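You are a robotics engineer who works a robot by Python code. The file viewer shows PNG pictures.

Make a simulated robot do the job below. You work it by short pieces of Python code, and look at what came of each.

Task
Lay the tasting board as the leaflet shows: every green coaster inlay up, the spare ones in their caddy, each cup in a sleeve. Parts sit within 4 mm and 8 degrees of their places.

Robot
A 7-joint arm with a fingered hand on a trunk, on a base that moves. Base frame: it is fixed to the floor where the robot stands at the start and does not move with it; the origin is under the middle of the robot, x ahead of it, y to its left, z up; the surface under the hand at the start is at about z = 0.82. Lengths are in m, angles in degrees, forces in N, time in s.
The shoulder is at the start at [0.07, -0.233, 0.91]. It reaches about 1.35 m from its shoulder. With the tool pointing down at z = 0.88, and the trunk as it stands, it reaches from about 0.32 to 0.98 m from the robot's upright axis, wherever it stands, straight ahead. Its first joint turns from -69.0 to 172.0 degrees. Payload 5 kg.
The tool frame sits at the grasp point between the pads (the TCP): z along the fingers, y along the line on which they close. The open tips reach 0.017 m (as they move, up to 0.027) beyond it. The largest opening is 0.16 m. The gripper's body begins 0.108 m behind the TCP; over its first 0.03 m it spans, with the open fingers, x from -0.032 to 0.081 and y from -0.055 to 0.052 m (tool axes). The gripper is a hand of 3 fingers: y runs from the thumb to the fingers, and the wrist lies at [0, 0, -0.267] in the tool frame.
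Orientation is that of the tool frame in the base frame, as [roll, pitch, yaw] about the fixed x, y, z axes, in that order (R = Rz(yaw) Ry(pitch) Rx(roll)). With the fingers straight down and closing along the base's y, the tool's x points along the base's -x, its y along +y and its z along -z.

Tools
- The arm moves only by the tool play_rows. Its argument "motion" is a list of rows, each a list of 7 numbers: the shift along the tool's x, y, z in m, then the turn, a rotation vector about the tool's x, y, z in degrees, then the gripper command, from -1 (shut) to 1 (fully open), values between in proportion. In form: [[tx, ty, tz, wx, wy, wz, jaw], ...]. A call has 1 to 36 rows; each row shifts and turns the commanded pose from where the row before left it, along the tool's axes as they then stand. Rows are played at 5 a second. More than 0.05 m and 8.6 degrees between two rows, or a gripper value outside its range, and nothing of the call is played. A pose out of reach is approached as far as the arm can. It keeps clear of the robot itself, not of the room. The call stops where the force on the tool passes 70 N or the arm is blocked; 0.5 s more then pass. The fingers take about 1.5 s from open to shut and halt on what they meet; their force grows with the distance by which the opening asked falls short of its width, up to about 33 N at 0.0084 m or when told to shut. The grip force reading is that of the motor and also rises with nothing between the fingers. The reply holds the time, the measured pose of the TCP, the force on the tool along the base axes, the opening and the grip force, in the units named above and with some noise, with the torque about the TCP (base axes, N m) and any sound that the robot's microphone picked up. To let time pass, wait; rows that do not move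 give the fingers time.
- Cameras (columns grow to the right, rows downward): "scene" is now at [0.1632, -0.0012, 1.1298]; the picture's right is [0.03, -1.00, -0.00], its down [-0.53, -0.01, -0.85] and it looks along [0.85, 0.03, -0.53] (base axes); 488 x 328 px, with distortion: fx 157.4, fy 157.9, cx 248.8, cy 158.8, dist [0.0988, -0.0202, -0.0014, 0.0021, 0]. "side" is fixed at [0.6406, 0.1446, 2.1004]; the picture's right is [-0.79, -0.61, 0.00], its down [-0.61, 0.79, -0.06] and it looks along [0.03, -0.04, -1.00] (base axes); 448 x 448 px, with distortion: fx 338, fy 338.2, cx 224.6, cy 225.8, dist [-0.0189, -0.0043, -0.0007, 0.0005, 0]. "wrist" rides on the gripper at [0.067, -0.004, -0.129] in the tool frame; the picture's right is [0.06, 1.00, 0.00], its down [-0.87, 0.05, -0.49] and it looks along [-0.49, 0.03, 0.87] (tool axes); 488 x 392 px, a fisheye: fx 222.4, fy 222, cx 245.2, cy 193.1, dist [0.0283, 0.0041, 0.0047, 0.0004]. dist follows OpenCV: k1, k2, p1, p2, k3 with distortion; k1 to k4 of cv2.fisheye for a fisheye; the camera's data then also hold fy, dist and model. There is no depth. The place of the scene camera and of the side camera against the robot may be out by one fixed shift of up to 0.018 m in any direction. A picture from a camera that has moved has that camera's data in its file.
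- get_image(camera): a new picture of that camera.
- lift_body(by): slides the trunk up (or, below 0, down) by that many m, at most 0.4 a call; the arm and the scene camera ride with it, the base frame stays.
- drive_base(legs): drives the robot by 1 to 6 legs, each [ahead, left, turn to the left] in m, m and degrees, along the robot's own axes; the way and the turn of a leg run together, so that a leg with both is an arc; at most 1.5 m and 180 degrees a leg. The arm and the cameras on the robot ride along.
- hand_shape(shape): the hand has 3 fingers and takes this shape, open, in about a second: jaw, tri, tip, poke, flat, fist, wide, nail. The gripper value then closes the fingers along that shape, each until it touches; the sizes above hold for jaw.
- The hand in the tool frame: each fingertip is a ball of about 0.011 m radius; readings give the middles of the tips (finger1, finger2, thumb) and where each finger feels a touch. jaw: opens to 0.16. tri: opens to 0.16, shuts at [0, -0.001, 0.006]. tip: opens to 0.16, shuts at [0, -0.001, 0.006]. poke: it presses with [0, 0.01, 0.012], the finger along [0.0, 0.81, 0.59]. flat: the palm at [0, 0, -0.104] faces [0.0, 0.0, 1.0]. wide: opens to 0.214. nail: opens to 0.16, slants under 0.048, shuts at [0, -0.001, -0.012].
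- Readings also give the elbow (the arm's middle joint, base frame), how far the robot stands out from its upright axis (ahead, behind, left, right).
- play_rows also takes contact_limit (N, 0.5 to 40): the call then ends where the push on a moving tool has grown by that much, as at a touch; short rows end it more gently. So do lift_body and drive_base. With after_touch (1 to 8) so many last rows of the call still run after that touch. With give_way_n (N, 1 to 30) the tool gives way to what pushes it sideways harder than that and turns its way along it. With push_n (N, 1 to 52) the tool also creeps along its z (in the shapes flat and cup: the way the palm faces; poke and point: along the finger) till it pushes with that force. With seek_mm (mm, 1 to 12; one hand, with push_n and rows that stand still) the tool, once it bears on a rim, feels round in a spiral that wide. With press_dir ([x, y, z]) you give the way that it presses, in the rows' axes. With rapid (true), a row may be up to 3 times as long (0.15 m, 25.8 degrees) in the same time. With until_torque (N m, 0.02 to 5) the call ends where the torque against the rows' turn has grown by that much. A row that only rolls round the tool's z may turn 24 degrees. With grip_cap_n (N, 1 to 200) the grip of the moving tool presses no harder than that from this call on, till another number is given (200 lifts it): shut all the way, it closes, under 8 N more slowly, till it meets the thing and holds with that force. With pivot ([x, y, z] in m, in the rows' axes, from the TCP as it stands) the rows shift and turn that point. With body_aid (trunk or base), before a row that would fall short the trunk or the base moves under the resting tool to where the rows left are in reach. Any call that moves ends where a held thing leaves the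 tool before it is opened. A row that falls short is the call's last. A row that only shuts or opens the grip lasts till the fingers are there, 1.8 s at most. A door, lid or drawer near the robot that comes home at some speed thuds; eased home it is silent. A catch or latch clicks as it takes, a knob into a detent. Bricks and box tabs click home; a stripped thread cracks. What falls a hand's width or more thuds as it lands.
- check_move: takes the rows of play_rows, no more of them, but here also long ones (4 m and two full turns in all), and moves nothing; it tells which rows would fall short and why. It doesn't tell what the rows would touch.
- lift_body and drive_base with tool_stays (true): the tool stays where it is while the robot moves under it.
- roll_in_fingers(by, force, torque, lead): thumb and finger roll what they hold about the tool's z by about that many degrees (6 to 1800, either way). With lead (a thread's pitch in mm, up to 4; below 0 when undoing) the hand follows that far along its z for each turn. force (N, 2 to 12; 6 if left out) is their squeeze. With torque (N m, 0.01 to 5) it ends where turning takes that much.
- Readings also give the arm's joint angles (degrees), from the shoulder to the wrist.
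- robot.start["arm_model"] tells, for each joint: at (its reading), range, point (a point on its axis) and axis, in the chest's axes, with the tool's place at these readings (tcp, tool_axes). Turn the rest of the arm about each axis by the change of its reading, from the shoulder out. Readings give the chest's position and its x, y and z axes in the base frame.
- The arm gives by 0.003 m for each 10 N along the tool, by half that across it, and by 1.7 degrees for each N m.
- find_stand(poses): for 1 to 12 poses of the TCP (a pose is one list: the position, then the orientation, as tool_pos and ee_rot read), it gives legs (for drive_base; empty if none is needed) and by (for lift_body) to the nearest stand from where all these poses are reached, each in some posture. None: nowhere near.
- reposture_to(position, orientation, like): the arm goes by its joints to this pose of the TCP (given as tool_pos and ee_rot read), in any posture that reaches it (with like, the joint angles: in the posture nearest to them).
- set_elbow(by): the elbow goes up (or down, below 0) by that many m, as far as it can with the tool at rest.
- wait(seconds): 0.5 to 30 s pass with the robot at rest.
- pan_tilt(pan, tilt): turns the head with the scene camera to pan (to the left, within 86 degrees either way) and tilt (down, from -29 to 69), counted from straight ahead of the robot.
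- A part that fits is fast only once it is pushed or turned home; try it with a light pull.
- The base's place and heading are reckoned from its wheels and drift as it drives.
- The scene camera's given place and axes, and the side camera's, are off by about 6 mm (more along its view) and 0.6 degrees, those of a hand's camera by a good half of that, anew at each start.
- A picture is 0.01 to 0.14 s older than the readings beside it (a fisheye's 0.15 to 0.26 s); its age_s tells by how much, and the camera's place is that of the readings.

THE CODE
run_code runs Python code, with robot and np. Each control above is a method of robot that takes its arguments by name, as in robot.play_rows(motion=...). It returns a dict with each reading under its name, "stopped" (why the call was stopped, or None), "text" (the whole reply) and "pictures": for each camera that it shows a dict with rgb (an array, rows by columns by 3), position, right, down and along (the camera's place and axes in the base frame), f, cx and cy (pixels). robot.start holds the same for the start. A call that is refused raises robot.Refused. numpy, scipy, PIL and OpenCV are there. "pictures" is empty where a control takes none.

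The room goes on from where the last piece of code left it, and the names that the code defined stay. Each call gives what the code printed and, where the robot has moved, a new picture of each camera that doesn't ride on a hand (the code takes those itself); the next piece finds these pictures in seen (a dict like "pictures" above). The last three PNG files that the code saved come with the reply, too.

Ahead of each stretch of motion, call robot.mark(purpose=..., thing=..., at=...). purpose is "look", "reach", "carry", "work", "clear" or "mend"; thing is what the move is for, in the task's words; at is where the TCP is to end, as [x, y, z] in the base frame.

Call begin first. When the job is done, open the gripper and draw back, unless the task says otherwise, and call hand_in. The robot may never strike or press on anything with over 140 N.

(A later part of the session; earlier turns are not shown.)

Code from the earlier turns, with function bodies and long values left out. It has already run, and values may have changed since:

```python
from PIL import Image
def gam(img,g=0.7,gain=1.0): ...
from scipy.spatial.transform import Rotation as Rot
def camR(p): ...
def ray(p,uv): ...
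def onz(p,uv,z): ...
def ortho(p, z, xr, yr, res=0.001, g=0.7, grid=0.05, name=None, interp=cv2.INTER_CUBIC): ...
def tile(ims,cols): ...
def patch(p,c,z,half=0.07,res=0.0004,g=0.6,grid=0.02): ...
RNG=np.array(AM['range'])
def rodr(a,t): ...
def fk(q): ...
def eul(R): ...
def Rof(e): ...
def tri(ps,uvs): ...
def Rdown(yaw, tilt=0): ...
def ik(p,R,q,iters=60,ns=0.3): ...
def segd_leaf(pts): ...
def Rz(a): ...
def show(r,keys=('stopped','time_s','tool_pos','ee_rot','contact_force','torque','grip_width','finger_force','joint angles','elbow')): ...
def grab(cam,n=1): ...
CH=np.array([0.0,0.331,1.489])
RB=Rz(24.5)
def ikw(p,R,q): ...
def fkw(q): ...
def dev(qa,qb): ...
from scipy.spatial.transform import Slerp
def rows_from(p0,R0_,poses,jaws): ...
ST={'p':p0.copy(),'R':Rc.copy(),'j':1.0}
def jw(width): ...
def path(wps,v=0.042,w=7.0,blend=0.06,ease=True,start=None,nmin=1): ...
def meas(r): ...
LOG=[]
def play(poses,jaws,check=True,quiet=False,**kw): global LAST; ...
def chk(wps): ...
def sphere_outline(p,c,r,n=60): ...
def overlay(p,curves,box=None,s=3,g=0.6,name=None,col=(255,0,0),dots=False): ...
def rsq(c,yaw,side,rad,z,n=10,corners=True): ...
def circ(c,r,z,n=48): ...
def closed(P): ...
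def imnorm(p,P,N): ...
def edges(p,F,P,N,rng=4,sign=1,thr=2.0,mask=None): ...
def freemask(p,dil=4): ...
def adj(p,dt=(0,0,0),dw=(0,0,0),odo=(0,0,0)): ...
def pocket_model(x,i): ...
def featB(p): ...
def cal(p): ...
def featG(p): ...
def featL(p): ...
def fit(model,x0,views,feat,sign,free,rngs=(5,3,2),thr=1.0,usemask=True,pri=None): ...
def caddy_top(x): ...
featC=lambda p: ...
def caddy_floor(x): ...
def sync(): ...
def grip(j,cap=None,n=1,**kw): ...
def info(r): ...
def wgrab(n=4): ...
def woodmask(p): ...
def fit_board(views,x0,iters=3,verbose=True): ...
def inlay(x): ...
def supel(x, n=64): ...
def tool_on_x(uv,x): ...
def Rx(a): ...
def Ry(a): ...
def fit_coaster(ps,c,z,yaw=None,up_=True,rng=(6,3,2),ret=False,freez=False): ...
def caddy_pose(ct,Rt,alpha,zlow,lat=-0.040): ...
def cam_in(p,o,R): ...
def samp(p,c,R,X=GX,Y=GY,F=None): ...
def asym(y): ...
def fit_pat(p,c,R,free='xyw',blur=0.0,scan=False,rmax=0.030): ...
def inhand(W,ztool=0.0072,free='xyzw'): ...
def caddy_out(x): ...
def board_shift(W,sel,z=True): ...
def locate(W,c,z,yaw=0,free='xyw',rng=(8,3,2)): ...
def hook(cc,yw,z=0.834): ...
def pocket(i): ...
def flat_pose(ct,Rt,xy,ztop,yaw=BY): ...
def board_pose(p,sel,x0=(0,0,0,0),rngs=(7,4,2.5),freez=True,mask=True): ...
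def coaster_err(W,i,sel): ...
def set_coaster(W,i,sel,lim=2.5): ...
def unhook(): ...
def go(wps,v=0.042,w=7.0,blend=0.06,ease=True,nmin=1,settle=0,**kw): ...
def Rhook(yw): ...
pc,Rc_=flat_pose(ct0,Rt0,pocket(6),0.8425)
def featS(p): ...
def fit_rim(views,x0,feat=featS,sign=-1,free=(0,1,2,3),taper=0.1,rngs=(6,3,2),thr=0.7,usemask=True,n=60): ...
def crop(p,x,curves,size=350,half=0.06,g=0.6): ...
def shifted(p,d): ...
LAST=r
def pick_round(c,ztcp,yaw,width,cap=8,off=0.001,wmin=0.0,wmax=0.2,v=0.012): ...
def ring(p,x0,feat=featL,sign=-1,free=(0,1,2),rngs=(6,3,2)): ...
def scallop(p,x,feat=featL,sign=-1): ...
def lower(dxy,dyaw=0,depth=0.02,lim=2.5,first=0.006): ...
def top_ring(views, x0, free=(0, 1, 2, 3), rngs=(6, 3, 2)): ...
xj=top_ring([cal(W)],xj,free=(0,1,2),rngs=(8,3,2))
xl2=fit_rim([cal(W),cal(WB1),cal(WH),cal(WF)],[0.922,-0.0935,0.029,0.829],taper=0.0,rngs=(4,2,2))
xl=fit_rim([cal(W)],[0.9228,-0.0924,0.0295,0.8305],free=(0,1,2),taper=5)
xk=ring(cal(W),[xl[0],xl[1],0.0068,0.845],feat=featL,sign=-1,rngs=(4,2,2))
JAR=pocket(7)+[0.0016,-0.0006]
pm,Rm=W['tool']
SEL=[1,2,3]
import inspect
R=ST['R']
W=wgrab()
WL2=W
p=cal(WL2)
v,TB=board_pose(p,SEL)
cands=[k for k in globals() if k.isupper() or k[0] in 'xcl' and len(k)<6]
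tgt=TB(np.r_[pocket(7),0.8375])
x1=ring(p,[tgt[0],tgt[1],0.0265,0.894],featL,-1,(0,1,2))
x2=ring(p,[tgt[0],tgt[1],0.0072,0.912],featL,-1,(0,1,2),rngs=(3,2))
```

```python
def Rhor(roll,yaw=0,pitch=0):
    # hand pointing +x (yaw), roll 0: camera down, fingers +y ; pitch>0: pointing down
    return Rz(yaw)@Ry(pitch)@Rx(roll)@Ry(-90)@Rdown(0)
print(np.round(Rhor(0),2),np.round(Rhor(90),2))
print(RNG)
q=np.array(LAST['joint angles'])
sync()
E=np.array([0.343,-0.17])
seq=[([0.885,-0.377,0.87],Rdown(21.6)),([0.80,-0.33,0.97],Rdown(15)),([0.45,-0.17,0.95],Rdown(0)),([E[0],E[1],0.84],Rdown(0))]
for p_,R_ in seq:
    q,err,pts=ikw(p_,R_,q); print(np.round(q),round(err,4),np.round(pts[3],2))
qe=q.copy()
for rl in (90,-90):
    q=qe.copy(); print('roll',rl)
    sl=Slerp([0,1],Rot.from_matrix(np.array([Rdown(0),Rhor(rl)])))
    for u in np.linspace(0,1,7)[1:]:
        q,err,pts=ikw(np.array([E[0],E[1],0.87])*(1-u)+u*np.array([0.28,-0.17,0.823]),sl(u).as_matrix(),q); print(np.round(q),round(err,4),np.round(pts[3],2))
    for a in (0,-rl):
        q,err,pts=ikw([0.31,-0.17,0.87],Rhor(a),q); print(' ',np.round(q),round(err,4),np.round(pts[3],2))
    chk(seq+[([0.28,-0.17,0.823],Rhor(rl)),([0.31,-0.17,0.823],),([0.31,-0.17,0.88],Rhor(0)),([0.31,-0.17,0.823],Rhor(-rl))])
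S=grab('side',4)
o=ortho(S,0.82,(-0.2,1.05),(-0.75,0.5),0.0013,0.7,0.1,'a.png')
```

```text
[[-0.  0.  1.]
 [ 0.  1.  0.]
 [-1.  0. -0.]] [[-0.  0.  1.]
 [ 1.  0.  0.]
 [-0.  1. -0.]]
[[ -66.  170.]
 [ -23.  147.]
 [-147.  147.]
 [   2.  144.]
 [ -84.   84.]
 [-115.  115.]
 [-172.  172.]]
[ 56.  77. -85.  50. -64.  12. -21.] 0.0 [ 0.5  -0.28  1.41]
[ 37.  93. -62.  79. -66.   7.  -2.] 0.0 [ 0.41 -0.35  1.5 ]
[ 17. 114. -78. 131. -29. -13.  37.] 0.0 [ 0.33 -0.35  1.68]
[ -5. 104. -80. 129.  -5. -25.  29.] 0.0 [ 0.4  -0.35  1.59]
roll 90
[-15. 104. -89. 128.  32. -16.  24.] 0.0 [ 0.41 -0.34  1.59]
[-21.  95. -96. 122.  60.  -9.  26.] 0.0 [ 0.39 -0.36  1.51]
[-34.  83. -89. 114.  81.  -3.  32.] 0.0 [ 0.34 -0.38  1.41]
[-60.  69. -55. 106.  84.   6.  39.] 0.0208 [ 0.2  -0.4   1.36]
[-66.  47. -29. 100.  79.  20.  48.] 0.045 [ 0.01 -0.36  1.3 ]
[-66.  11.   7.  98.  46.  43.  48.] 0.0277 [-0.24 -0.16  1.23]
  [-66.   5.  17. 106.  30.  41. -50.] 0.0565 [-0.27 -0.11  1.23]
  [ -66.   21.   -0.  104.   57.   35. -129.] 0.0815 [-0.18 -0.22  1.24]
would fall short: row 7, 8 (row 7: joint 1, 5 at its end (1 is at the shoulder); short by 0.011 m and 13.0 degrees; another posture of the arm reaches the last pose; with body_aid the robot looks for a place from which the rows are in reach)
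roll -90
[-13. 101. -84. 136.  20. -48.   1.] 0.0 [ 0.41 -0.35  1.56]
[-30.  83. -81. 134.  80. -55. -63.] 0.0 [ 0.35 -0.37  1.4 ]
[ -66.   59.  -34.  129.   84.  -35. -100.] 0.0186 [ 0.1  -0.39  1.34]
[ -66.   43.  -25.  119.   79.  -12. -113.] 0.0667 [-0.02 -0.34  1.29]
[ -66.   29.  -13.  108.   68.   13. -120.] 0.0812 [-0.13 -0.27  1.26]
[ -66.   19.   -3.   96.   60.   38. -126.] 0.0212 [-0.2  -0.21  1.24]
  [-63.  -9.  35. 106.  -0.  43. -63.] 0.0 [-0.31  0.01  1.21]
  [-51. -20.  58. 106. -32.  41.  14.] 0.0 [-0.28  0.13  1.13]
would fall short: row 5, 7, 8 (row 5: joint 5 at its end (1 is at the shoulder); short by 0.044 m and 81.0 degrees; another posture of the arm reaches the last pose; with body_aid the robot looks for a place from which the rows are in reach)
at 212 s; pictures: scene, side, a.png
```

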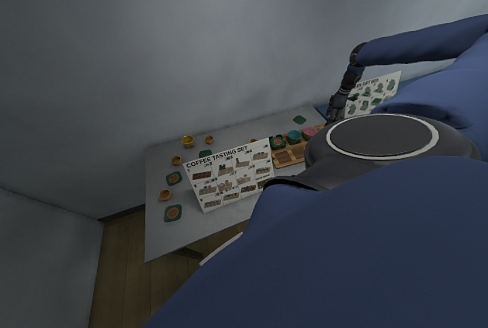

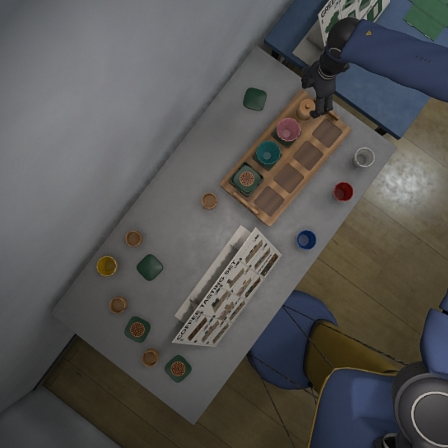

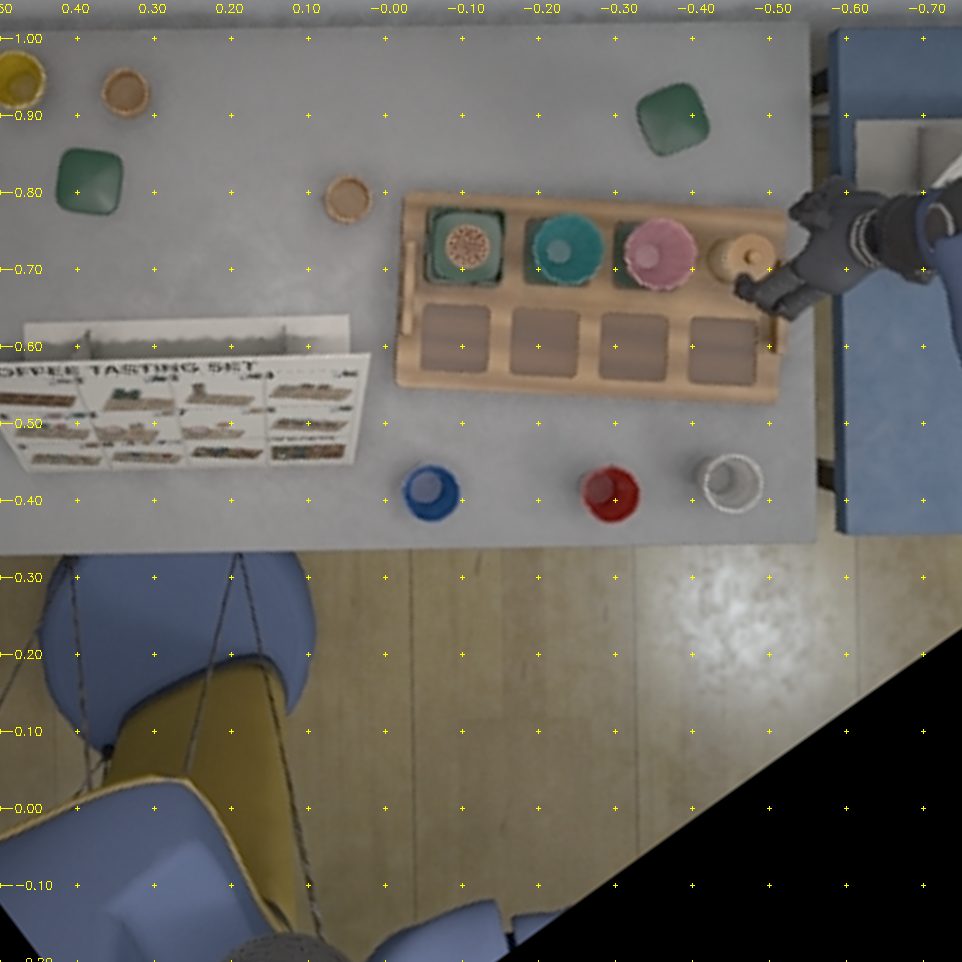

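```python
print(CH,RB)
p_,R_,pts=fkw(np.array(LAST['joint angles'])); print(np.round(pts,3),p_)
rs=np.random.RandomState(0)
def sols(p,R,n=40,dz=0):
    out=[]
    for k in range(n):
        q0=RNG[:,0]+rs.rand(7)*(RNG[:,1]-RNG[:,0])
        q,err,pts=ikw(np.array(p)-[0,0,dz],R,q0)
        if err<1e-3:
            m=np.min(np.minimum(q-RNG[:,0],RNG[:,1]-q)[:6]); out.append((m,q,pts[3]+[0,0,dz]))
    out.sort(key=lambda a:-a[0]); res=[]
    for o in out:
        if all(np.linalg.norm(o[2]-r[2])>0.15 for r in res): res.append(o)
    return res
for y in (-0.17,-0.36):
  for yaw in (-30,0,30):
    for dz in (0,-0.3):
        print('y',y,'yaw',yaw,'dz',dz)
        for m,q,e in sols([0.315,y,0.823],Rhor(0,yaw),16,dz): print('    %.0f'%m,np.round(q).astype(int),np.round(e,2))
```

```text
[0.    0.331 1.489] [[ 0.91   -0.4147  0.    ]
 [ 0.4147  0.91    0.    ]
 [ 0.      0.      1.    ]]
[[ 0.12   0.23   1.49 ]
 [ 0.156  0.15   1.491]
 [ 0.195 -0.013  1.506]
 [ 0.318 -0.388  1.524]
 [ 0.697 -0.424  1.333]
 [ 0.699 -0.44   1.24 ]
 [ 0.7   -0.441  1.185]] [ 0.7026 -0.4432  0.9731]
y -0.17 yaw -30 dz 0
    8 [-58  -6  13 106  48  24 -55] [-0.27  0.    1.16]
y -0.17 yaw -30 dz -0.3
y -0.17 yaw 0 dz 0
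    9 [-57 -10  39 101  -8  45 -68] [-0.29  0.03  1.16]
    0 [-66  22  -4  97  61  35 -37] [-0.18 -0.23  1.24]
y -0.17 yaw 0 dz -0.3
y -0.17 yaw 30 dz 0
    12 [-54   4  50  87 -58  55 -95] [-0.21 -0.09  1.14]
y -0.17 yaw 30 dz -0.3
    13 [-53  -9  83 120 -67  47 -64] [-0.27  0.01  0.85]
y -0.36 yaw -30 dz 0
    11 [-48 -12  50  97  10  29 -56] [-0.24  0.07  1.1 ]
    8 [-58   2  26  96  41  24 -41] [-0.25 -0.07  1.17]
    2 [-21 -21  94  96 -40  24 -82] [-0.08  0.22  0.99]
y -0.36 yaw -30 dz -0.3
    3 [-63 -17  60 129   5   7 -45] [-0.33  0.07  0.92]
    3 [-18 -20 112 129 -51   4 -54] [-0.07  0.22  0.68]
y -0.36 yaw 0 dz 0
    19 [-41  -4  74  81 -52  45 -84] [-0.18  0.    1.06]
    2 [-64  14  23  83  37  49 -30] [-0.21 -0.19  1.22]
y -0.36 yaw 0 dz -0.3
    13 [-41 -10  98 114 -58  31 -54] [-0.21  0.05  0.77]
y -0.36 yaw 30 dz 0
    9 [-57  23  43  64 -52  76 -93] [-0.11 -0.24  1.19]
y -0.36 yaw 30 dz -0.3
    6 [-60   8  82  97 -68  58 -71] [-0.23 -0.15  0.91]
at 212 s; pictures: none, as the robot has not moved
```

```python
RN2=RNG+np.array([-3,3]); RN2[3]=[0,147]
def family(p,R,n=30):
    out=[]
    for k in range(n):
        q0=RNG[:,0]+rs.rand(7)*(RNG[:,1]-RNG[:,0]); q0[6]=0
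        q,err,pts=ik(RB.T@(np.array(p)-CH),RB.T@R,q0,iters=50,ns=0.0); pts=pts@RB.T+CH
        if err<1e-3: out.append((np.min(np.minimum(q-RN2[:,0],RN2[:,1]-q)[:6]),q,pts[3]))
    out.sort(key=lambda a:-a[2][2]); res=[]
    for o in out:
        if all(np.linalg.norm(o[2]-r[2])>0.10 for r in res): res.append(o)
    return res
import time; t0=time.time()
for y in (-0.17,-0.50):
  for pitch in (10,20,30,45):
    for yaw in (-15,):
        print('y',y,'pitch',pitch,'yaw',yaw)
        for m,q,e in family([0.32,y,0.835],Rhor(0,yaw,pitch),30): print('    %.0f'%m,np.round(q).astype(int),np.round(e,2))
print(time.time()-t0)
```

```text
y -0.17 pitch 10 yaw -15
    4 [-65  34 -21 108  79   6 -41] [-0.1  -0.3   1.26]
    5 [-64  -9  26 112  15  23 -60] [-0.31  0.02  1.21]
y -0.17 pitch 20 yaw -15
    3 [-65  45 -30 114  84  -7 -40] [-0.01 -0.35  1.29]
y -0.17 pitch 30 yaw -15
    3 [113 127 147 119  83 -17 -39] [ 0.06 -0.38  1.32]
y -0.17 pitch 45 yaw -15
    3 [-66  69 -41 126  80 -32 -30] [ 0.19 -0.4   1.37]
    3 [-66  -8  40 128 -15 -21 -52] [-0.32 -0.01  1.23]
y -0.5 pitch 10 yaw -15
    5 [-64  12  39  85  18  33 -34] [-0.22 -0.17  1.22]
    18 [-51   2  63  85 -18  33 -56] [-0.21 -0.07  1.13]
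    24 [-39  -2  83  82 -45  26 -72] [-0.15 -0.02  1.05]
y -0.5 pitch 20 yaw -15
    9 [-60   5  55  90 -11  23 -47] [-0.24 -0.12  1.19]
    25 [-40  -1  84  87 -47  15 -68] [-0.16 -0.02  1.06]
y -0.5 pitch 30 yaw -15
    3 [102 112 147  87  80 -17   9] [ 0.17 -0.41  1.41]
    3 [-66   9  52  94 -12  14 -42] [-0.24 -0.16  1.25]
    17 [-52   2  71  93 -36   9 -56] [-0.22 -0.08  1.14]
    26 [-38   0  89  91 -56   1 -67] [-0.14 -0.03  1.05]
    14 [-25   2 107  88 -73 -11 -75] [-0.04  0.    0.99]
y -0.5 pitch 45 yaw -15
    3 [ 92  99 147  93  73 -22  19] [ 0.29 -0.4   1.46]
    3 [-66  11  59  98 -30   0 -40] [-0.23 -0.18  1.25]
    19 [-50   5  78  96 -52  -8 -52] [-0.19 -0.1   1.12]
    3 [-22   6 110  91 -84 -31 -67] [ 0.   -0.03  0.98]
7.913315534591675
at 212 s; pictures: none, as the robot has not moved
```

```python
def chk2(wps):
    ps=[];R=ST['R']
    for wp in wps:
        R=R if len(wp)<2 or wp[1] is None else wp[1]; ps.append((np.array(wp[0],float),R))
    return robot.check_move(motion=rows_from(ST['p'],ST['R'],ps,[ST['j']]*len(ps)))
def cycle(y,yaw,pitch,rl,back=0.035,hy0=0,hy1=0,lift=0.05):
    d=Rz(yaw)@[1,0,0]; T=np.array([0.317,y,0.823]); 
    return [([0.45,y,0.95],Rdown(hy0)),([0.35,y,0.86],),(T-back*d+[0,0,0.0],Rhor(rl,yaw,pitch)),(T,),(T+[0,0,lift],Rhor(rl*2/3,yaw,pitch)),(T+[0,0,lift],Rhor(0,yaw,pitch)),(T+[0,0,lift],Rhor(-rl*2/3,yaw,pitch)),(T,Rhor(-rl,yaw,pitch)),(T-back*d,),([0.35,y,0.87],Rdown(hy1)),([0.6,-0.2,0.87],)]
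for y in (-0.17,-0.36):
  for yaw in (-15,0,15):
    for rl in (90,-90):
        t=chk2(cycle(y,yaw,0,rl))['text'].split('\n')[0]; print(y,yaw,rl,t[:170])
c=chk2(cycle(-0.17,0,0,90)[:4]); print(c['text'])
```

```text
-0.17 -15 90 would fall short: row 10 (row 10: joint 1, 5 at its end (1 is at the shoulder); short by 0.046 m and 63.0 degrees; another posture of the arm reaches the last pose; with 
-0.17 -15 -90 would fall short: row 10 (row 10: joint 1, 5 at its end (1 is at the shoulder); short by 0.062 m and 96.0 degrees; another posture of the arm reaches the last pose; with 
-0.17 0 90 would fall short: row 10 (row 10: joint 1, 5 at its end (1 is at the shoulder); short by 0.063 m and 92.0 degrees; another posture of the arm reaches the last pose; with 
-0.17 0 -90 would fall short: row 3 (row 3: joint 1, 5 at its end (1 is at the shoulder); short by 0.043 m and 67.0 degrees; another posture of the arm reaches the last pose; with bo
-0.17 15 90 would fall short: row 5, 6, 7, 10 (row 5: joint 1, 5 at its end (1 is at the shoulder); short by 0.008 m and 4.0 degrees; another posture of the arm reaches the last pose
-0.17 15 -90 would fall short: row 3, 5, 6, 7 (row 3: joint 1, 5 at its end (1 is at the shoulder); short by 0.041 m and 70.0 degrees; another posture of the arm reaches the last pose
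-0.36 -15 90 would fall short: row 3, 4, 5, 6, 7, 8, 9, 10 (row 3: joint 1, 5 at its end (1 is at the shoulder); short by 0.04 m and 68.0 degrees; another posture of the arm reaches t
-0.36 -15 -90 would fall short: row 3, 4, 5, 6, 7, 8, 9, 10 (row 3: joint 1, 5 at its end (1 is at the shoulder); short by 0.039 m and 57.0 degrees; another posture of the arm reaches 
-0.36 0 90 would fall short: row 3, 4, 5, 6, 7, 8, 9, 10 (row 3: joint 2, 3 at its end (1 is at the shoulder); short by 0.039 m and 60.0 degrees; another posture of the arm reaches 
-0.36 0 -90 would fall short: row 3, 4, 5, 6, 7, 8, 9, 10 (row 3: joint 1, 5 at its end (1 is at the shoulder); short by 0.041 m and 63.0 degrees; another posture of the arm reaches 
-0.36 15 90 would fall short: row 3, 4, 5, 6, 7, 8, 9, 10 (row 3: joint 2, 3 at its end (1 is at the shoulder); short by 0.033 m and 46.0 degrees; another posture of the arm reaches 
-0.36 15 -90 would fall short: row 3, 4, 5, 6, 7, 8, 9, 10 (row 3: joint 1, 5 at its end (1 is at the shoulder); short by 0.041 m and 71.0 degrees; another posture of the arm reaches 
every row is in reach
fingertips at the last pose, as now bent (base frame): [[0.323, -0.154, 0.871], [0.323, -0.184, 0.871], [0.322, -0.169, 0.769]]
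at 212 s; pictures: scene, side
```

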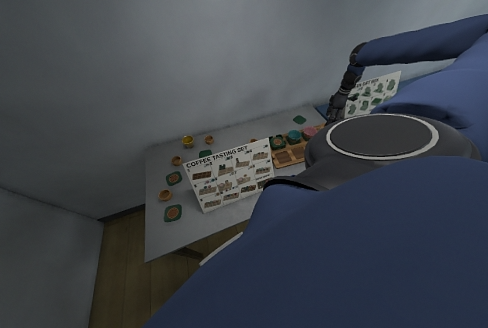

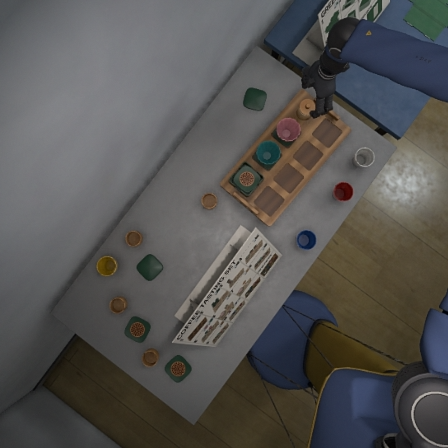

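```python
def cyc2(y,e,yaw=0):
    T0_=np.array([0.34,y,0.828]); T1=np.array([0.35,y,0.885])
    return [([0.885,-0.377,0.95],Rdown(21.6)),([0.45,y,0.94],Rdown(0)),([0.35,y,0.84],),([0.35,y,0.87],),([0.31,y,0.86],Rhor(90,yaw,e)),([0.31,y,0.825],),(T0_,),(T1,),(T1+[0,0,0.02],Rhor(0,yaw,e)),(T1,Rhor(-90,yaw,e)),(T0_,),([0.31,y,0.825],),([0.31,y,0.87],),([0.35,y,0.865],Rdown(0)),([0.6,-0.3,0.9],)]
for e in (60,55,50,45,40,35):
    print(e,chk2(cyc2(-0.172,e))['text'].split('\n')[0][:200])
for e in (60,50):
    q=np.array(LAST['joint angles']); pr=None; print('e',e)
    for wp in cyc2(-0.172,e):
        if len(wp)>1: Rr=wp[1]
        if pr is None: pr=(ST['p'],ST['R'])
        sl=Slerp([0,1],Rot.from_matrix(np.array([pr[1],Rr])))
        for u in np.linspace(0,1,6)[1:]:
            q,err,pts=ik(RB.T@(pr[0]*(1-u)+u*np.array(wp[0])-CH),RB.T@sl(u).as_matrix(),q,iters=20,ns=0.05)
        pr=(np.array(wp[0]),Rr); print('  ',np.round(q).astype(int),round(err,4),np.round(pts[3]@RB.T+CH,2))
```

```text
60 every row is in reach
55 every row is in reach
50 would fall short: row 9, 11 (row 9: joint 1, 5 at its end (1 is at the shoulder); short by 0.005 m and 11.0 degrees; another posture of the arm reaches the last pose; with body_aid the robot looks for
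45 would fall short: row 8, 9, 10, 13 (row 8: joint 1, 5 at its end (1 is at the shoulder); short by 0.008 m and 0.0 degrees; another posture of the arm reaches the last pose; with body_aid the robot loo
40 would fall short: row 5, 8, 9, 10, 13, 14 (row 5: joint 1, 5 at its end (1 is at the shoulder); short by 0.003 m and 6.0 degrees; another posture of the arm reaches the last pose; with body_aid the ro
35 would fall short: row 5, 8, 9, 10, 11, 13, 14 (row 5: joint 1, 5 at its end (1 is at the shoulder); short by 0.006 m and 13.0 degrees; another posture of the arm reaches the last pose; with body_aid t
e 60
   [ 64  81 -85  56 -71   9 -22] 0.0 [ 0.48 -0.3   1.44]
   [ 46 112 -97 130 -42 -15  34] 0.0 [ 0.26 -0.39  1.61]
   [  29  105 -106  129  -15  -24   27] 0.0 [ 0.33 -0.38  1.58]
   [ 18 107 -96 131 -13 -23  28] 0.0 [ 0.34 -0.37  1.62]
   [  -3   91 -115  130   70  -30   74] 0.0 [ 0.37 -0.37  1.47]
   [ -17   88 -100  127   68  -32   75] 0.0 [ 0.37 -0.37  1.44]
   [-19  90 -93 127  63 -33  79] 0.0 [ 0.38 -0.37  1.46]
   [-20  96 -95 132  65 -31  78] 0.0 [ 0.39 -0.36  1.51]
   [-19  98 -96 134  65 -30 -12] 0.0 [ 0.4  -0.36  1.53]
   [ -19   96  -96  132   64  -31 -102] 0.0 [ 0.39 -0.36  1.51]
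   [ -19   90  -93  127   63  -33 -101] 0.0 [ 0.38 -0.37  1.46]
   [ -23   88  -93  127   68  -32 -105] 0.0 [ 0.37 -0.37  1.44]
   [ -24   91  -95  131   71  -30 -107] 0.0 [ 0.38 -0.37  1.47]
   [-12 107 -75 131  -3 -23  30] 0.0 [ 0.42 -0.33  1.62]
   [ -5 109 -59 106 -24   5  33] 0.0 [ 0.41 -0.33  1.64]
e 50
   [ 64  81 -85  56 -71   9 -22] 0.0 [ 0.48 -0.3   1.44]
   [ 46 112 -97 130 -42 -15  34] 0.0 [ 0.26 -0.39  1.61]
   [  29  105 -106  129  -15  -24   27] 0.0 [ 0.33 -0.38  1.58]
   [ 18 107 -96 131 -13 -23  28] 0.0 [ 0.34 -0.37  1.62]
   [ -16   83 -107  127   84  -26   64] 0.0393 [ 0.35 -0.37  1.4 ]
   [-32  81 -87 123  82 -27  66] 0.0 [ 0.32 -0.38  1.38]
   [-32  83 -84 123  79 -28  68] 0.0 [ 0.34 -0.37  1.4 ]
   [-30  88 -89 130  82 -27  67] 0.0 [ 0.36 -0.37  1.45]
   [-27  90 -93 132  83 -26 -24] 0.0 [ 0.37 -0.37  1.46]
   [ -26   88  -93  130   82  -27 -113] 0.0 [ 0.37 -0.37  1.45]
   [ -28   83  -88  123   79  -29 -112] 0.0 [ 0.34 -0.37  1.4 ]
   [ -34   81  -85  123   82  -27 -114] 0.0 [ 0.32 -0.38  1.38]
   [ -37   84  -84  128   84  -25 -116] 0.0131 [ 0.34 -0.38  1.41]
   [-18 108 -70 131  -1 -23  31] 0.0 [ 0.43 -0.32  1.62]
   [-10 110 -57 106 -22   5  34] 0.0 [ 0.42 -0.32  1.65]
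at 212 s; pictures: scene, side
```

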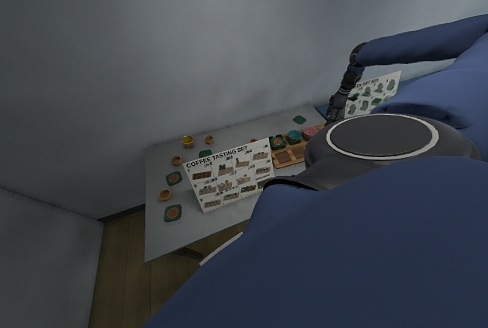

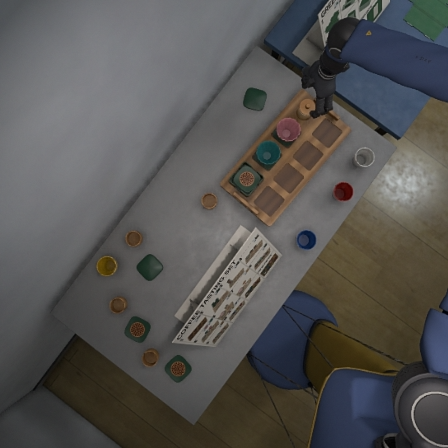

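```python
robot.mark(purpose='reach',thing='face-down green coaster',at=[0.885,-0.377,0.834])
r=robot.hand_shape(shape='nail'); LAST=r; ST['j']=1.0; sync()
r=go([([0.83,-0.40,0.95],Rhook(35),jw(0.09)),([0.885,-0.377,0.90],Rhook(21.6),jw(0.0665)),([0.885,-0.377,0.864],)],v=0.035,blend=0.04,settle=2)
W=wgrab(); WG=W
xs=fit_coaster([W],[0.885,-0.377],0.8258,21.6,up_=False)
o=overlay(cal(W),[supel(xs)[0]],(120,60,370,310),4,0.7,'w.png',dots=True)
```

```text
t216.1 stop: None pos [ 0.885 -0.376  0.862] dp(mm) [ 0.  1. -2.] dR [ 0.  -0.1 -0. ] F [0.4, -0.5, 0.8] w 0.0689 gf 3.8 q [ 62  79 -93  54 -62  14 -18]
 outline [ 0.8871 -0.3806 21.032   0.0414  4.2     0.8258] (0.92, 53)
at 216 s; pictures: scene, side, w.png
```

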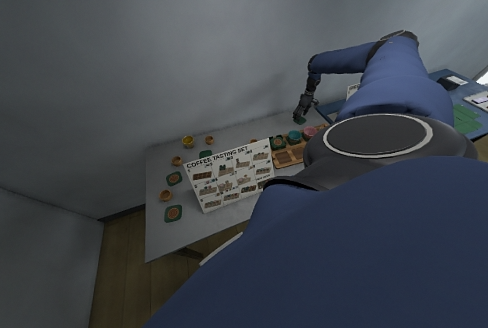

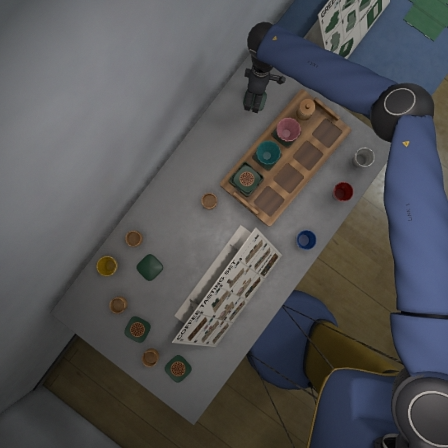

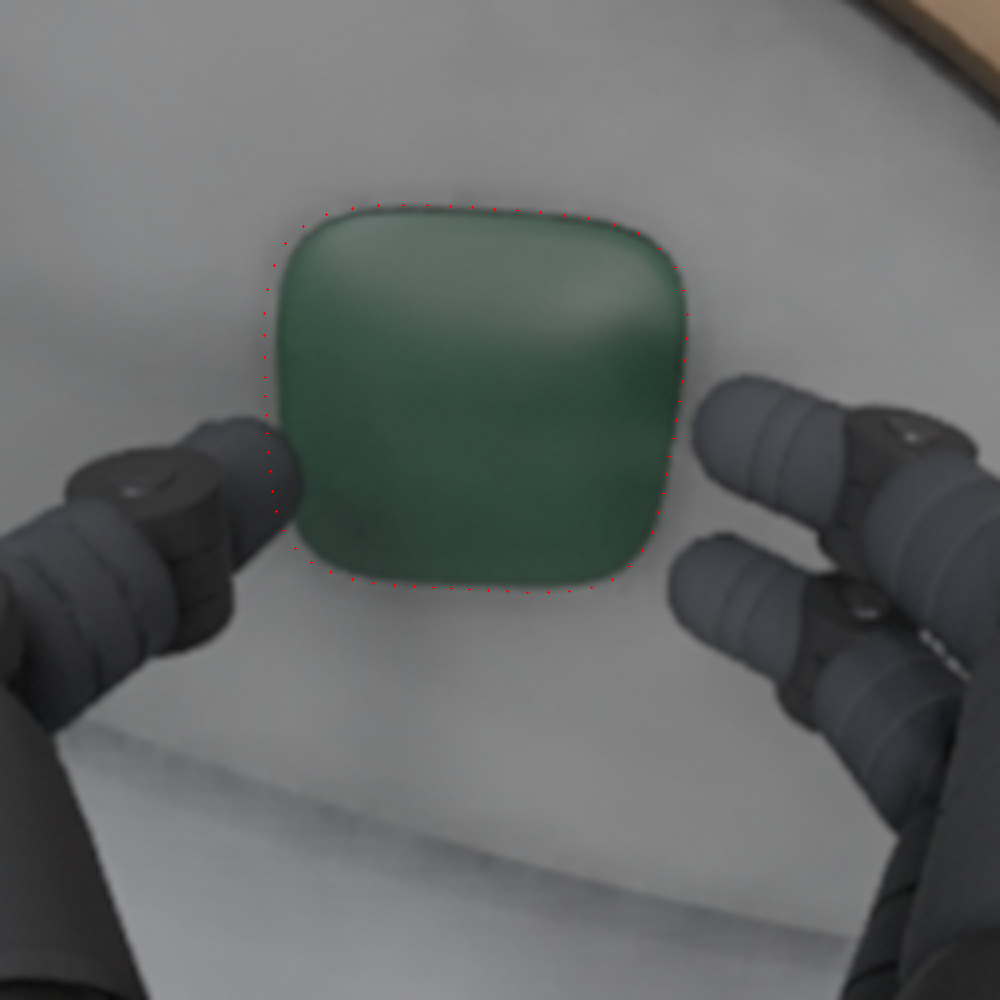

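```python
def fit_plain(W,c,yaw,z=0.8258,a=0.0405):
    xs,q=fit(supel,[c[0],c[1],yaw,a,4.2,z],[cal(W)],featG,-1,[0,1,2,3],rngs=(6,3,2),usemask=False); return xs,q
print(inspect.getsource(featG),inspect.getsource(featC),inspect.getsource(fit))
xs2,q=fit(supel,[xs[0],xs[1],21,0.0405,4.2,0.8258],[cal(W)],featC,1,[0,1,2,3,4],rngs=(5,3,2)); print(xs2,q)
xs3,q=fit_plain(W,xs,21); print(xs3,q)
o=overlay(cal(W),[supel(xs2)[0]],(160,90,320,230),6,0.7,'w.png',dots=True)
```

```text
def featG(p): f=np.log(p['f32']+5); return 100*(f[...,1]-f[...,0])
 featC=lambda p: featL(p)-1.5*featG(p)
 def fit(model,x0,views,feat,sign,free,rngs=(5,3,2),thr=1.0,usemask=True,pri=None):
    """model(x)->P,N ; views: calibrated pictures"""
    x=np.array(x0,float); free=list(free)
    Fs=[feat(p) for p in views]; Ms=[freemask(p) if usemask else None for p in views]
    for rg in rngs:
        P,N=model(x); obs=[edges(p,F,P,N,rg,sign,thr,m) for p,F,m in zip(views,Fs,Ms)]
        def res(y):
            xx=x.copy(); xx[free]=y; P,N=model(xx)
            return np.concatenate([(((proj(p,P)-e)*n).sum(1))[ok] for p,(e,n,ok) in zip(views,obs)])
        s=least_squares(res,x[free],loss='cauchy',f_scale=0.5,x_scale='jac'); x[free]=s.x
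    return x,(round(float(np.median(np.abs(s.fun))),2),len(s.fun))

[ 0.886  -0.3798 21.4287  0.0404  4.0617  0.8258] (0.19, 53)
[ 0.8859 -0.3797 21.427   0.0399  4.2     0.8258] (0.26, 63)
at 216 s; pictures: w.png
```

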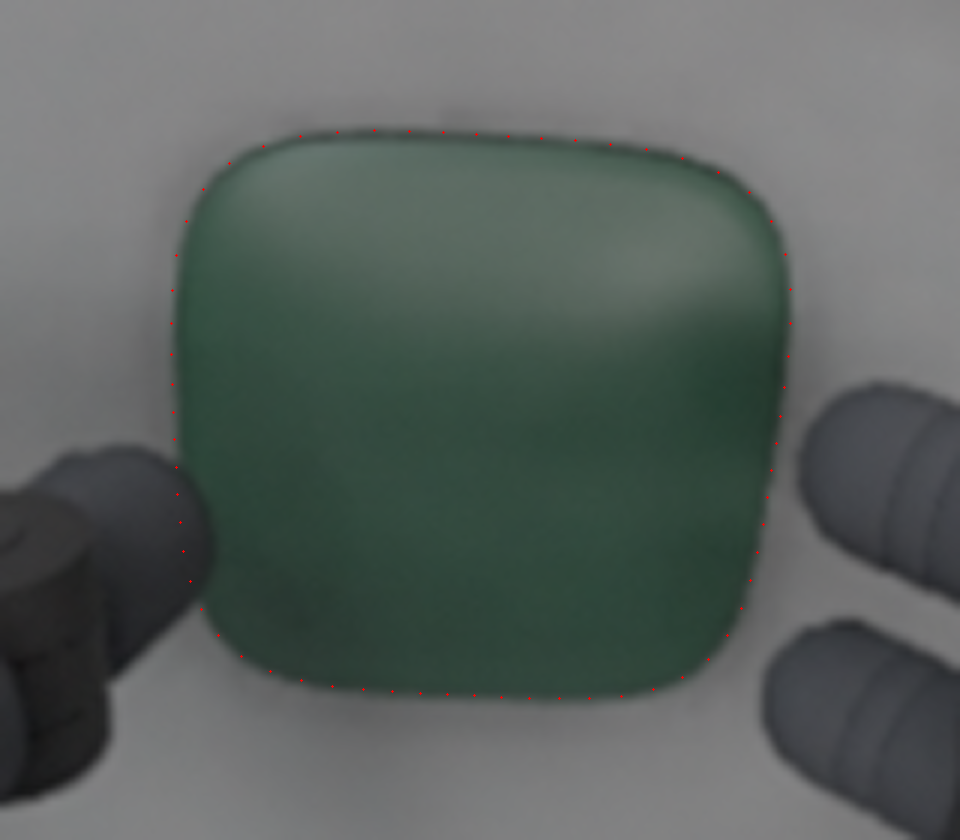

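```python
r=hook(xs2[:2],21.4)
robot.mark(purpose='carry',thing='face-down green coaster',at=[0.35,-0.172,0.836])
sync(); p=ST['p'].copy()
r=go([(p+[0,0,0.03],)],v=0.008,ease=False,settle=1); print(r['fingertips'],r.get('touch'))
W=wgrab(); WG2=W
pm,Rm=W['tool']; Fl=np.diag([-1.,1,-1]); pc=cam_in(cal(W),pm,Rm@Fl)
xh_,q=fit(supel,[0,0,0,0.0410,4.1,-0.008],[pc],featC,1,[0,1,2,3],rngs=(6,3,2)); print(xh_,q)
o=overlay(pc,[supel(xh_)[0]],(140,90,350,280),4,0.7,'w.png',dots=True)
```

```text
t217.6 stop: None pos [ 0.8878 -0.38    0.8366] dp(mm) [ 2.2 -1.3  2.6] dR [ 0.  -0.1  0.2] F [1.1, 0.3, 5.7] w 0.0667 gf 0.1 q [ 60  77 -93  51 -59  15 -19]
  [[0.0151, 0.0439, 0.002], [-0.015, 0.0441, 0.0027], [0.0002, -0.0469, 0.0013]] [[0.0152, 0.0392, 0.011], [-0.0151, 0.0386, 0.0105], [-0.0008, -0.0402, 0.0095]]
t218.7 stop: None pos [ 0.8882 -0.3798  0.8366] dp(mm) [ 2.6 -1.1  2.6] dR [ 0.1 -0.2  0.2] F [0.3, 0.6, 6.6] w 0.062 gf 5.1 q [ 60  77 -93  51 -59  15 -19]
  [[0.0151, 0.0406, -0.0004], [-0.0151, 0.0394, -0.0019], [-0.0002, -0.0418, -0.0015]] [[0.0087, 0.039, 0.0111], [-0.0133, 0.0373, 0.0114], [0.0035, -0.0411, 0.0106]] [-0.44, 0.6, 5.6]
Traceback (most recent call last):
  File "code97", line 1, in <module>
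    r=hook(xs2[:2],21.4)
  File "code58", line 9, in hook
    if not(0.056<r['grip_width']<0.0635 and r['finger_force']>7): raise RuntimeError('odd grip')
                                                                  ^^^^^^^^^^^^^^^^^^^^^^^^^^^^^^
RuntimeError: odd grip
at 219 s; pictures: scene, side
```

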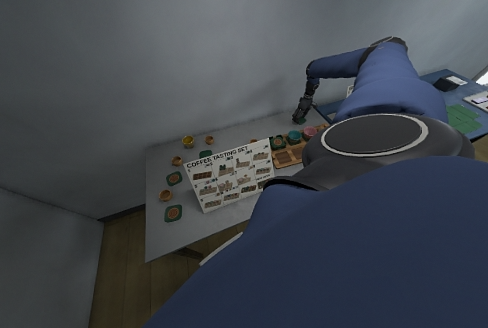

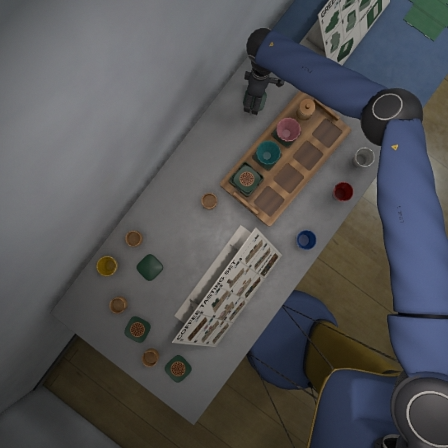

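```python
r=grip(-1,10,n=3); print(r['fingertips'],r.get('touch'),r.get('mean force'))
```

```text
t219.4 stop: None pos [ 0.8883 -0.3799  0.8366] dp(mm) [ 2.7 -1.2  2.6] dR [ 0.  -0.1  0.2] F [-0.2, 0.6, 5.7] w 0.062 gf 5.1 q [ 60  77 -94  51 -59  15 -19]
[[0.0151, 0.0406, -0.0004], [-0.0148, 0.0382, -0.0014], [-0.0002, -0.0418, -0.0015]] [[0.0088, 0.0385, 0.0105], [-0.0127, 0.0359, 0.0108], [0.0027, -0.0411, 0.0105]] [0.48, 0.47, 6.64]
at 219 s; pictures: scene, side
```

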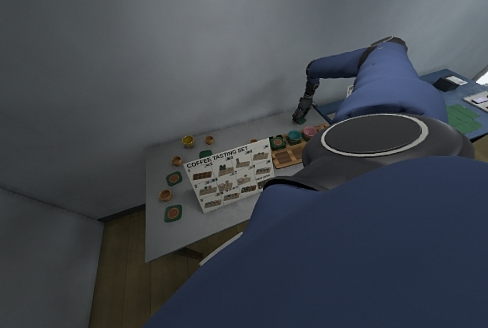

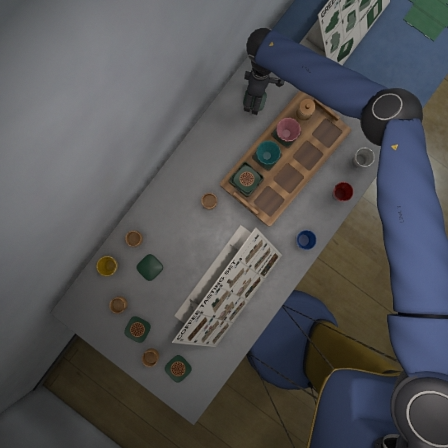

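```python
for L in LOG:
    if L.get('shape')=='nail' and L['grip_width']<0.0645 and L['tool_pos'][2]<0.86: print(L['time_s'],L['tool_pos'],L['grip_width'],L['finger_force'],L['contact_force'][2],L['fingertips'],L.get('touch'))
W=wgrab(); o=overlay(cal(W),[supel(xs2)[0]],(140,90,350,280),4,0.7,'w.png',dots=True)
```

```text
98.4 [0.8995, 0.0294, 0.8483] 0.0621 0.1 -0.2 [[0.0146, 0.0414, -0.0009], [-0.0144, 0.0422, -0.0012], [0.0002, -0.0427, -0.0034]] None
101.1 [0.9012, 0.0324, 0.8361] 0.0602 9.5 7.4 [[0.0144, 0.042, -0.0034], [-0.016, 0.0414, -0.0035], [0.0003, -0.0422, -0.0021]] [[0.0089, 0.0392, 0.008], [-0.0085, 0.039, 0.0082], [-0.0006, -0.0437, 0.009]]
102.7 [0.9001, 0.0305, 0.8571] 0.0599 9.9 -1.2 [[0.0152, 0.0411, -0.0039], [-0.0159, 0.0409, -0.0043], [0.0, -0.0439, -0.0021]] [[0.0087, 0.0388, 0.008], [-0.0091, 0.0384, 0.0079], [0.0009, -0.0442, 0.0107]]
112.6 [0.8607, -0.2169, 0.8369] 0.06 9.8 8.8 [[0.0153, 0.0413, -0.0049], [-0.0148, 0.0408, -0.0046], [-0.0008, -0.0439, -0.003]] [[0.0092, 0.0383, 0.0084], [-0.0086, 0.0378, 0.0079], [-0.0001, -0.044, 0.0097]]
121.2 [0.7105, -0.2254, 0.8486] 0.0604 10.0 -0.5 [[0.0142, 0.0414, -0.0023], [-0.0149, 0.0413, -0.0028], [0.0003, -0.0424, -0.0024]] [[0.0093, 0.0383, 0.0076], [-0.0091, 0.0383, 0.0079], [0.0008, -0.0457, 0.0114]]
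130.5 [0.9021, 0.6093, 0.8349] 0.0591 9.7 11.6 [[0.0154, 0.041, -0.0034], [-0.0154, 0.0405, -0.004], [0.0003, -0.0446, -0.0021]] [[0.0092, 0.0385, 0.0073], [-0.0087, 0.0383, 0.0071], [0.0022, -0.0441, 0.0105]]
138.6 [0.7081, -0.3339, 0.8491] 0.0596 10.1 0.2 [[0.0154, 0.041, -0.0034], [-0.0154, 0.0405, -0.004], [0.0001, -0.0431, -0.0022]] [[0.0097, 0.0384, 0.0069], [-0.0103, 0.0376, 0.0071], [-0.0045, -0.0445, 0.0123]]
218.7 [0.8882, -0.3798, 0.8366] 0.062 5.1 6.6 [[0.0151, 0.0406, -0.0004], [-0.0151, 0.0394, -0.0019], [-0.0002, -0.0418, -0.0015]] [[0.0087, 0.039, 0.0111], [-0.0133, 0.0373, 0.0114], [0.0035, -0.0411, 0.0106]]
219.4 [0.8883, -0.3799, 0.8366] 0.062 5.1 5.7 [[0.0151, 0.0406, -0.0004], [-0.0148, 0.0382, -0.0014], [-0.0002, -0.0418, -0.0015]] [[0.0088, 0.0385, 0.0105], [-0.0127, 0.0359, 0.0108], [0.0027, -0.0411, 0.0105]]
at 219 s; pictures: w.png
```

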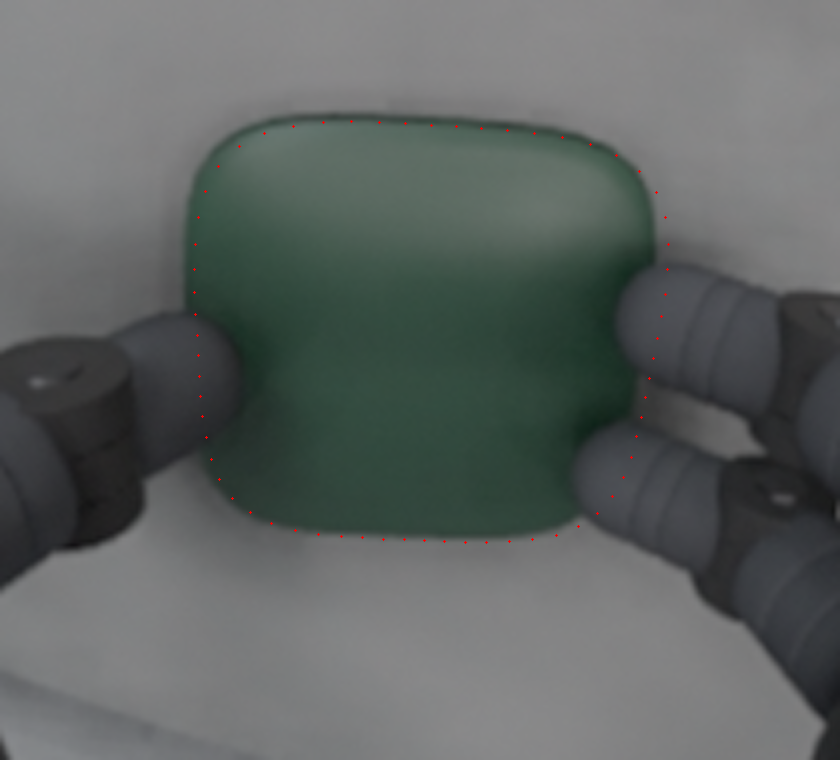

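```python
for L in LOG:
    if L.get('touch') and L['tool_pos'][2]<0.86 and L['grip_width']>0.05: print(L['time_s'],L['shape'],L['tool_pos'],L['grip_width'],L['finger_force'],L['contact_force'][2],'\n     ',L['fingertips'],L.get('touch'))
print(robot.start['text'][:1500])
```

```text
25.6 jaw [0.7666, 0.1746, 0.846] 0.1157 9.9 0.4 
      [[0.0155, 0.0653, 0.006], [-0.0157, 0.0675, 0.007], [0.0001, -0.073, 0.0043]] [[0.0087, 0.0596, 0.005], [-0.0088, 0.0612, 0.0073], [0.002, -0.0644, 0.0015]]
40.1 tip [0.8639, -0.2206, 0.8375] 0.0966 0.0 2.1 
      [[0.0149, 0.0587, 0.006], [-0.0153, 0.0589, 0.0059], [0.0001, -0.0601, 0.0053]] [[0.0157, 0.0612, 0.0193], None, None]
41.8 tip [0.8637, -0.2203, 0.838] 0.0748 4.8 3.7 
      [[0.0159, 0.0477, 0.0057], [-0.0151, 0.048, 0.0066], [0.001, -0.0487, 0.0056]] [[0.016, 0.0416, 0.0126], [-0.0137, 0.0415, 0.0131], [-0.0001, -0.0415, 0.0116]]
46.9 tip [0.8601, -0.2191, 0.838] 0.0945 0.1 6.0 
      [[0.0152, 0.0588, 0.0058], [-0.0146, 0.0581, 0.0059], [0.0006, -0.0596, 0.0049]] [[0.0181, 0.0598, 0.0177], [-0.0124, 0.0602, 0.0181], None]
48.1 tip [0.8623, -0.2198, 0.8374] 0.0962 0.1 11.3 
      [[0.0144, 0.0591, 0.0061], [-0.016, 0.059, 0.0062], [0.0004, -0.0591, 0.0048]] [[0.0182, 0.062, 0.0181], None, [0.0031, -0.0673, 0.0164]]
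48.8 tip [0.8624, -0.2207, 0.839] 0.0895 0.1 9.2 
      [[0.0149, 0.0554, 0.0057], [-0.0153, 0.055, 0.0061], [-0.0003, -0.0578, 0.0034]] [[0.0198, 0.058, 0.0178], [-0.0101, 0.0564, 0.0186], [0.0037, -0.0648, 0.0158]]
50.1 tip [0.8631, -0.2197, 0.8382] 0.076 5.3 5.0 
      [[0.0145, 0.0475, 0.0059], [-0.015, 0.047, 0.0068], [0.0002, -0.0522, 0.0047]] [[0.0162, 0.0406, 0.0133], [-0.0136, 0.0414, 0.0139], [0.0019, -0.0506, 0.0152]]
50.5 tip [0.8631, -0.2197, 0.8382] 0.0758 4.9 4.7 
      [[0.0149, 0.0468, 0.0076], [-0.0144, 0.0463, 0.0061], [0.0002, -0.0522, 0.0047]] [[0.0172, 0.0417, 0.0142], [-0.0146, 0.0386, 0.0119], [0.0029, -0.0512, 0.0138]]
61.6 nail [0.9015, 0.0318, 0.8394] 0.0787 7.6 1.3 
      [[0.0155, 0.0495, 0.0048], [-0.0146, 0.0491, 0.0055], [-0.0006, -0.0522, 0.005]] [[0.016, 0.0416, 0.009], [-0.0145, 0.0413, 0.0074], [-0.0003, -0.043, 0.0068]]
76.8 nail [0.4959, 0.6099, 0.8377] 0.0996 0.0 -0.2 
      [[0.015, 0.0612, 0.0068], [-0.0152, 0.0609, 0.0067], [-0.0004, -0.0604, 0.0052]] [None, [-0.0212, 0.0635, 0.0187], None]
78.7 nail [0.4959, 0.6096, 0.8376] 0.0787 8.4 0.6 
      [[0.0148, 0.0414, -0.0005], [-0.0145, 0.0427, 0.0004], [-0.0007, -0.0589, 0.0051]] [[0.0153, 0.034, 0.0053], [-0.0147, 0.034, 0.0051], [0.0002, -0.0491, 0.0047]]
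92.6 nail [0.9005, 0.0299, 0.8384] 0.0895 0.1 2.8 
      [[0.0152, 0.0548, 0.0063], [-0.0145, 0.0556, 0.0073], [0.0003, -0.0558, 0.0043]] [None, [-0.0101, 0.0575, 0.019], [0.0053, -0.063, 0.0166]]
93.3 nail [0.9004, 0.0298, 0.8386] 0.0778 0.1 3.7 
      [[0.0144, 0.0486, 0.0068], [-0.0144, 0.0492, 0.0062], [0.0006, -0.0509, 0.0055]] [[0.0153, 0.0411, 0.0117], [-0.011, 0.048, 0.0165], [0.0026, -0.0536, 0.0166]]
94.4 nail [0.9014, 0.029, 0.839] 0.0724 4.4 4.8 
      [[0.0154, 0.0439, 0.004], [-0.015, 0.0471, 0.0055], [-0.0002, -0.0492, 0.0046]] [[0.0157, 0.0415, 0.0115], [-0.0151, 0.0409, 0.0134], [0.0005, -0.043, 0.0103]]
95.8 nail [0.901, 0.0297, 0.8409] 0.0696 4.3 4.1 
      [[0.0147, 0.0389, 0.0017], [-0.0147, 0.0428, 0.0053], [0.0005, -0.0463, 0.0051]] [None, [-0.0144, 0.0433, 0.0142], [0.0003, -0.0402, 0.014]]
99.7 nail [0.9027, 0.0318, 0.8374] 0.0649 0.1 8.0 
      [[0.0149, 0.0438, 0.0026], [-0.0147, 0.0442, 0.0024], [0.0005, -0.0456, 0.0007]] [[0.015, 0.0412, 0.0124], [-0.0149, 0.0411, 0.0118], [-0.0002, -0.0424, 0.0093]]
101.1 nail [0.9012, 0.0324, 0.8361] 0.0602 9.5 7.4 
      [[0.0144, 0.042, -0.0034], [-0.016, 0.0414, -0.0035], [0.0003, -0.0422, -0.0021]] [[0.0089, 0.0392, 0.008], [-0.0085, 0.039, 0.0082], [-0.0006, -0.0437, 0.009]]
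102.7 nail [0.9001, 0.0305, 0.8571] 0.0599 9.9 -1.2 
      [[0.0152, 0.0411, -0.0039], [-0.0159, 0.0409, -0.0043], [0.0, -0.0439, -0.0021]] [[0.0087, 0.0388, 0.008], [-0.0091, 0.0384, 0.0079], [0.0009, -0.0442, 0.0107]]
111.5 nail [0.86, -0.2187, 0.8368] 0.0662 0.0 12.7 
      [[0.0156, 0.0436, 0.0021], [-0.0146, 0.0441, 0.0024], [0.0002, -0.0461, 0.001]] [[0.0144, 0.0406, 0.0111], [-0.0157, 0.0398, 0.011], [-0.0007, -0.0428, 0.0097]]
112.6 nail [0.8607, -0.2169, 0.8369] 0.06 9.8 8.8 
      [[0.0153, 0.0413, -0.0049], [-0.0148, 0.0408, -0.0046], [-0.0008, -0.0439, -0.003]] [[0.0092, 0.0383, 0.0084], [-0.0086, 0.0378, 0.0079], [-0.0001, -0.044, 0.0097]]
121.2 nail [0.7105, -0.2254, 0.8486] 0.0604 10.0 -0.5 
      [[0.0142, 0.0414, -0.0023], [-0.0149, 0.0413, -0.0028], [0.0003, -0.0424, -0.0024]] [[0.0093, 0.0383, 0.0076], [-0.0091, 0.0383, 0.0079], [0.0008, -0.0457, 0.0114]]
129.4 nail [0.9032, 0.6082, 0.8376] 0.0661 0.1 13.9 
      [[0.0149, 0.0436, 0.0027], [-0.0147, 0.0438, 0.0021], [0.0001, -0.0464, -0.0001]] [[0.015, 0.0415, 0.0107], [-0.0152, 0.0409, 0.0112], [0.0002, -0.0421, 0.0102]]
130.5 nail [0.9021, 0.6093, 0.8349] 0.0591 9.7 11.6 
      [[0.0154, 0.041, -0.0034], [-0.0154, 0.0405, -0.004], [0.0003, -0.0446, -0.0021]] [[0.0092, 0.0385, 0.0073], [-0.0087, 0.0383, 0.0071], [0.0022, -0.0441, 0.0105]]
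138.6 nail [0.7081, -0.3339, 0.8491] 0.0596 10.1 0.2 
      [[0.0154, 0.041, -0.0034], [-0.0154, 0.0405, -0.004], [0.0001, -0.0431, -0.0022]] [[0.0097, 0.0384, 0.0069], [-0.0103, 0.0376, 0.0071], [-0.0045, -0.0445, 0.0123]]
193.3 jaw [0.9238, -0.0942, 0.839] 0.0501 6.6 0.9 
      [[0.0148, 0.036, 0.0058], [-0.015, 0.036, 0.007], [-0.0001, -0.0368, 0.0041]] [[0.0117, 0.0275, 0.0079], [-0.0101, 0.0268, 0.0084], [0.0013, -0.0269, 0.0084]]
217.6 nail [0.8878, -0.38, 0.8366] 0.0667 0.1 5.7 
      [[0.0151, 0.0439, 0.002], [-0.015, 0.0441, 0.0027], [0.0002, -0.0469, 0.0013]] [[0.0152, 0.0392, 0.011], [-0.0151, 0.0386, 0.0105], [-0.0008, -0.0402, 0.0095]]
218.7 nail [0.8882, -0.3798, 0.8366] 0.062 5.1 6.6 
      [[0.0151, 0.0406, -0.0004], [-0.0151, 0.0394, -0.0019], [-0.0002, -0.0418, -0.0015]] [[0.0087, 0.039, 0.0111], [-0.0133, 0.0373, 0.0114], [0.0035, -0.0411, 0.0106]]
219.4 nail [0.8883, -0.3799, 0.8366] 0.062 5.1 5.7 
      [[0.0151, 0.0406, -0.0004], [-0.0148, 0.0382, -0.0014], [-0.0002, -0.0418, -0.0015]] [[0.0088, 0.0385, 0.0105], [-0.0127, 0.0359, 0.0108], [0.0027, -0.0411, 0.0105]]
time_s: 0.0
tool_pos: [0.656, -0.4605, 1.0507]
ee_rot: [179.8, 0.4, 180.0]
contact_force: [-0.4, 0.0, -0.6]
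torque: [-0.01, -0.02, 0.02]
grip_width: 0.16
finger_force: 0.2
shape: jaw
fingertips: [[0.015, 0.0901, 0.0071], [-0.0148, 0.0906, 0.0064], [-0.0002, -0.0919, 0.0049]]
joint angles: [-13.2, 146.8, 23.9, 94.3, -83.8, 54.1, 27.4]
elbow: [0.2102, -0.5274, 1.3678]
trunk travel left (down, up): [-0.3, 0.64]
robot x, y, heading: [0.0005, -0.0018, -0.2]
stands out: [0.712, 0.28, 0.28, 0.631]
chest position: [0.003, -0.0038, 0.9098]
chest axes: [[1.0, 0.0, -0.003], [0.0, 1.0, 0.0044], [0.003, -0.0044, 1.0]]
head pan, tilt: [2.0, 32.0]
at 219 s; pictures: none, as the robot has not moved
```

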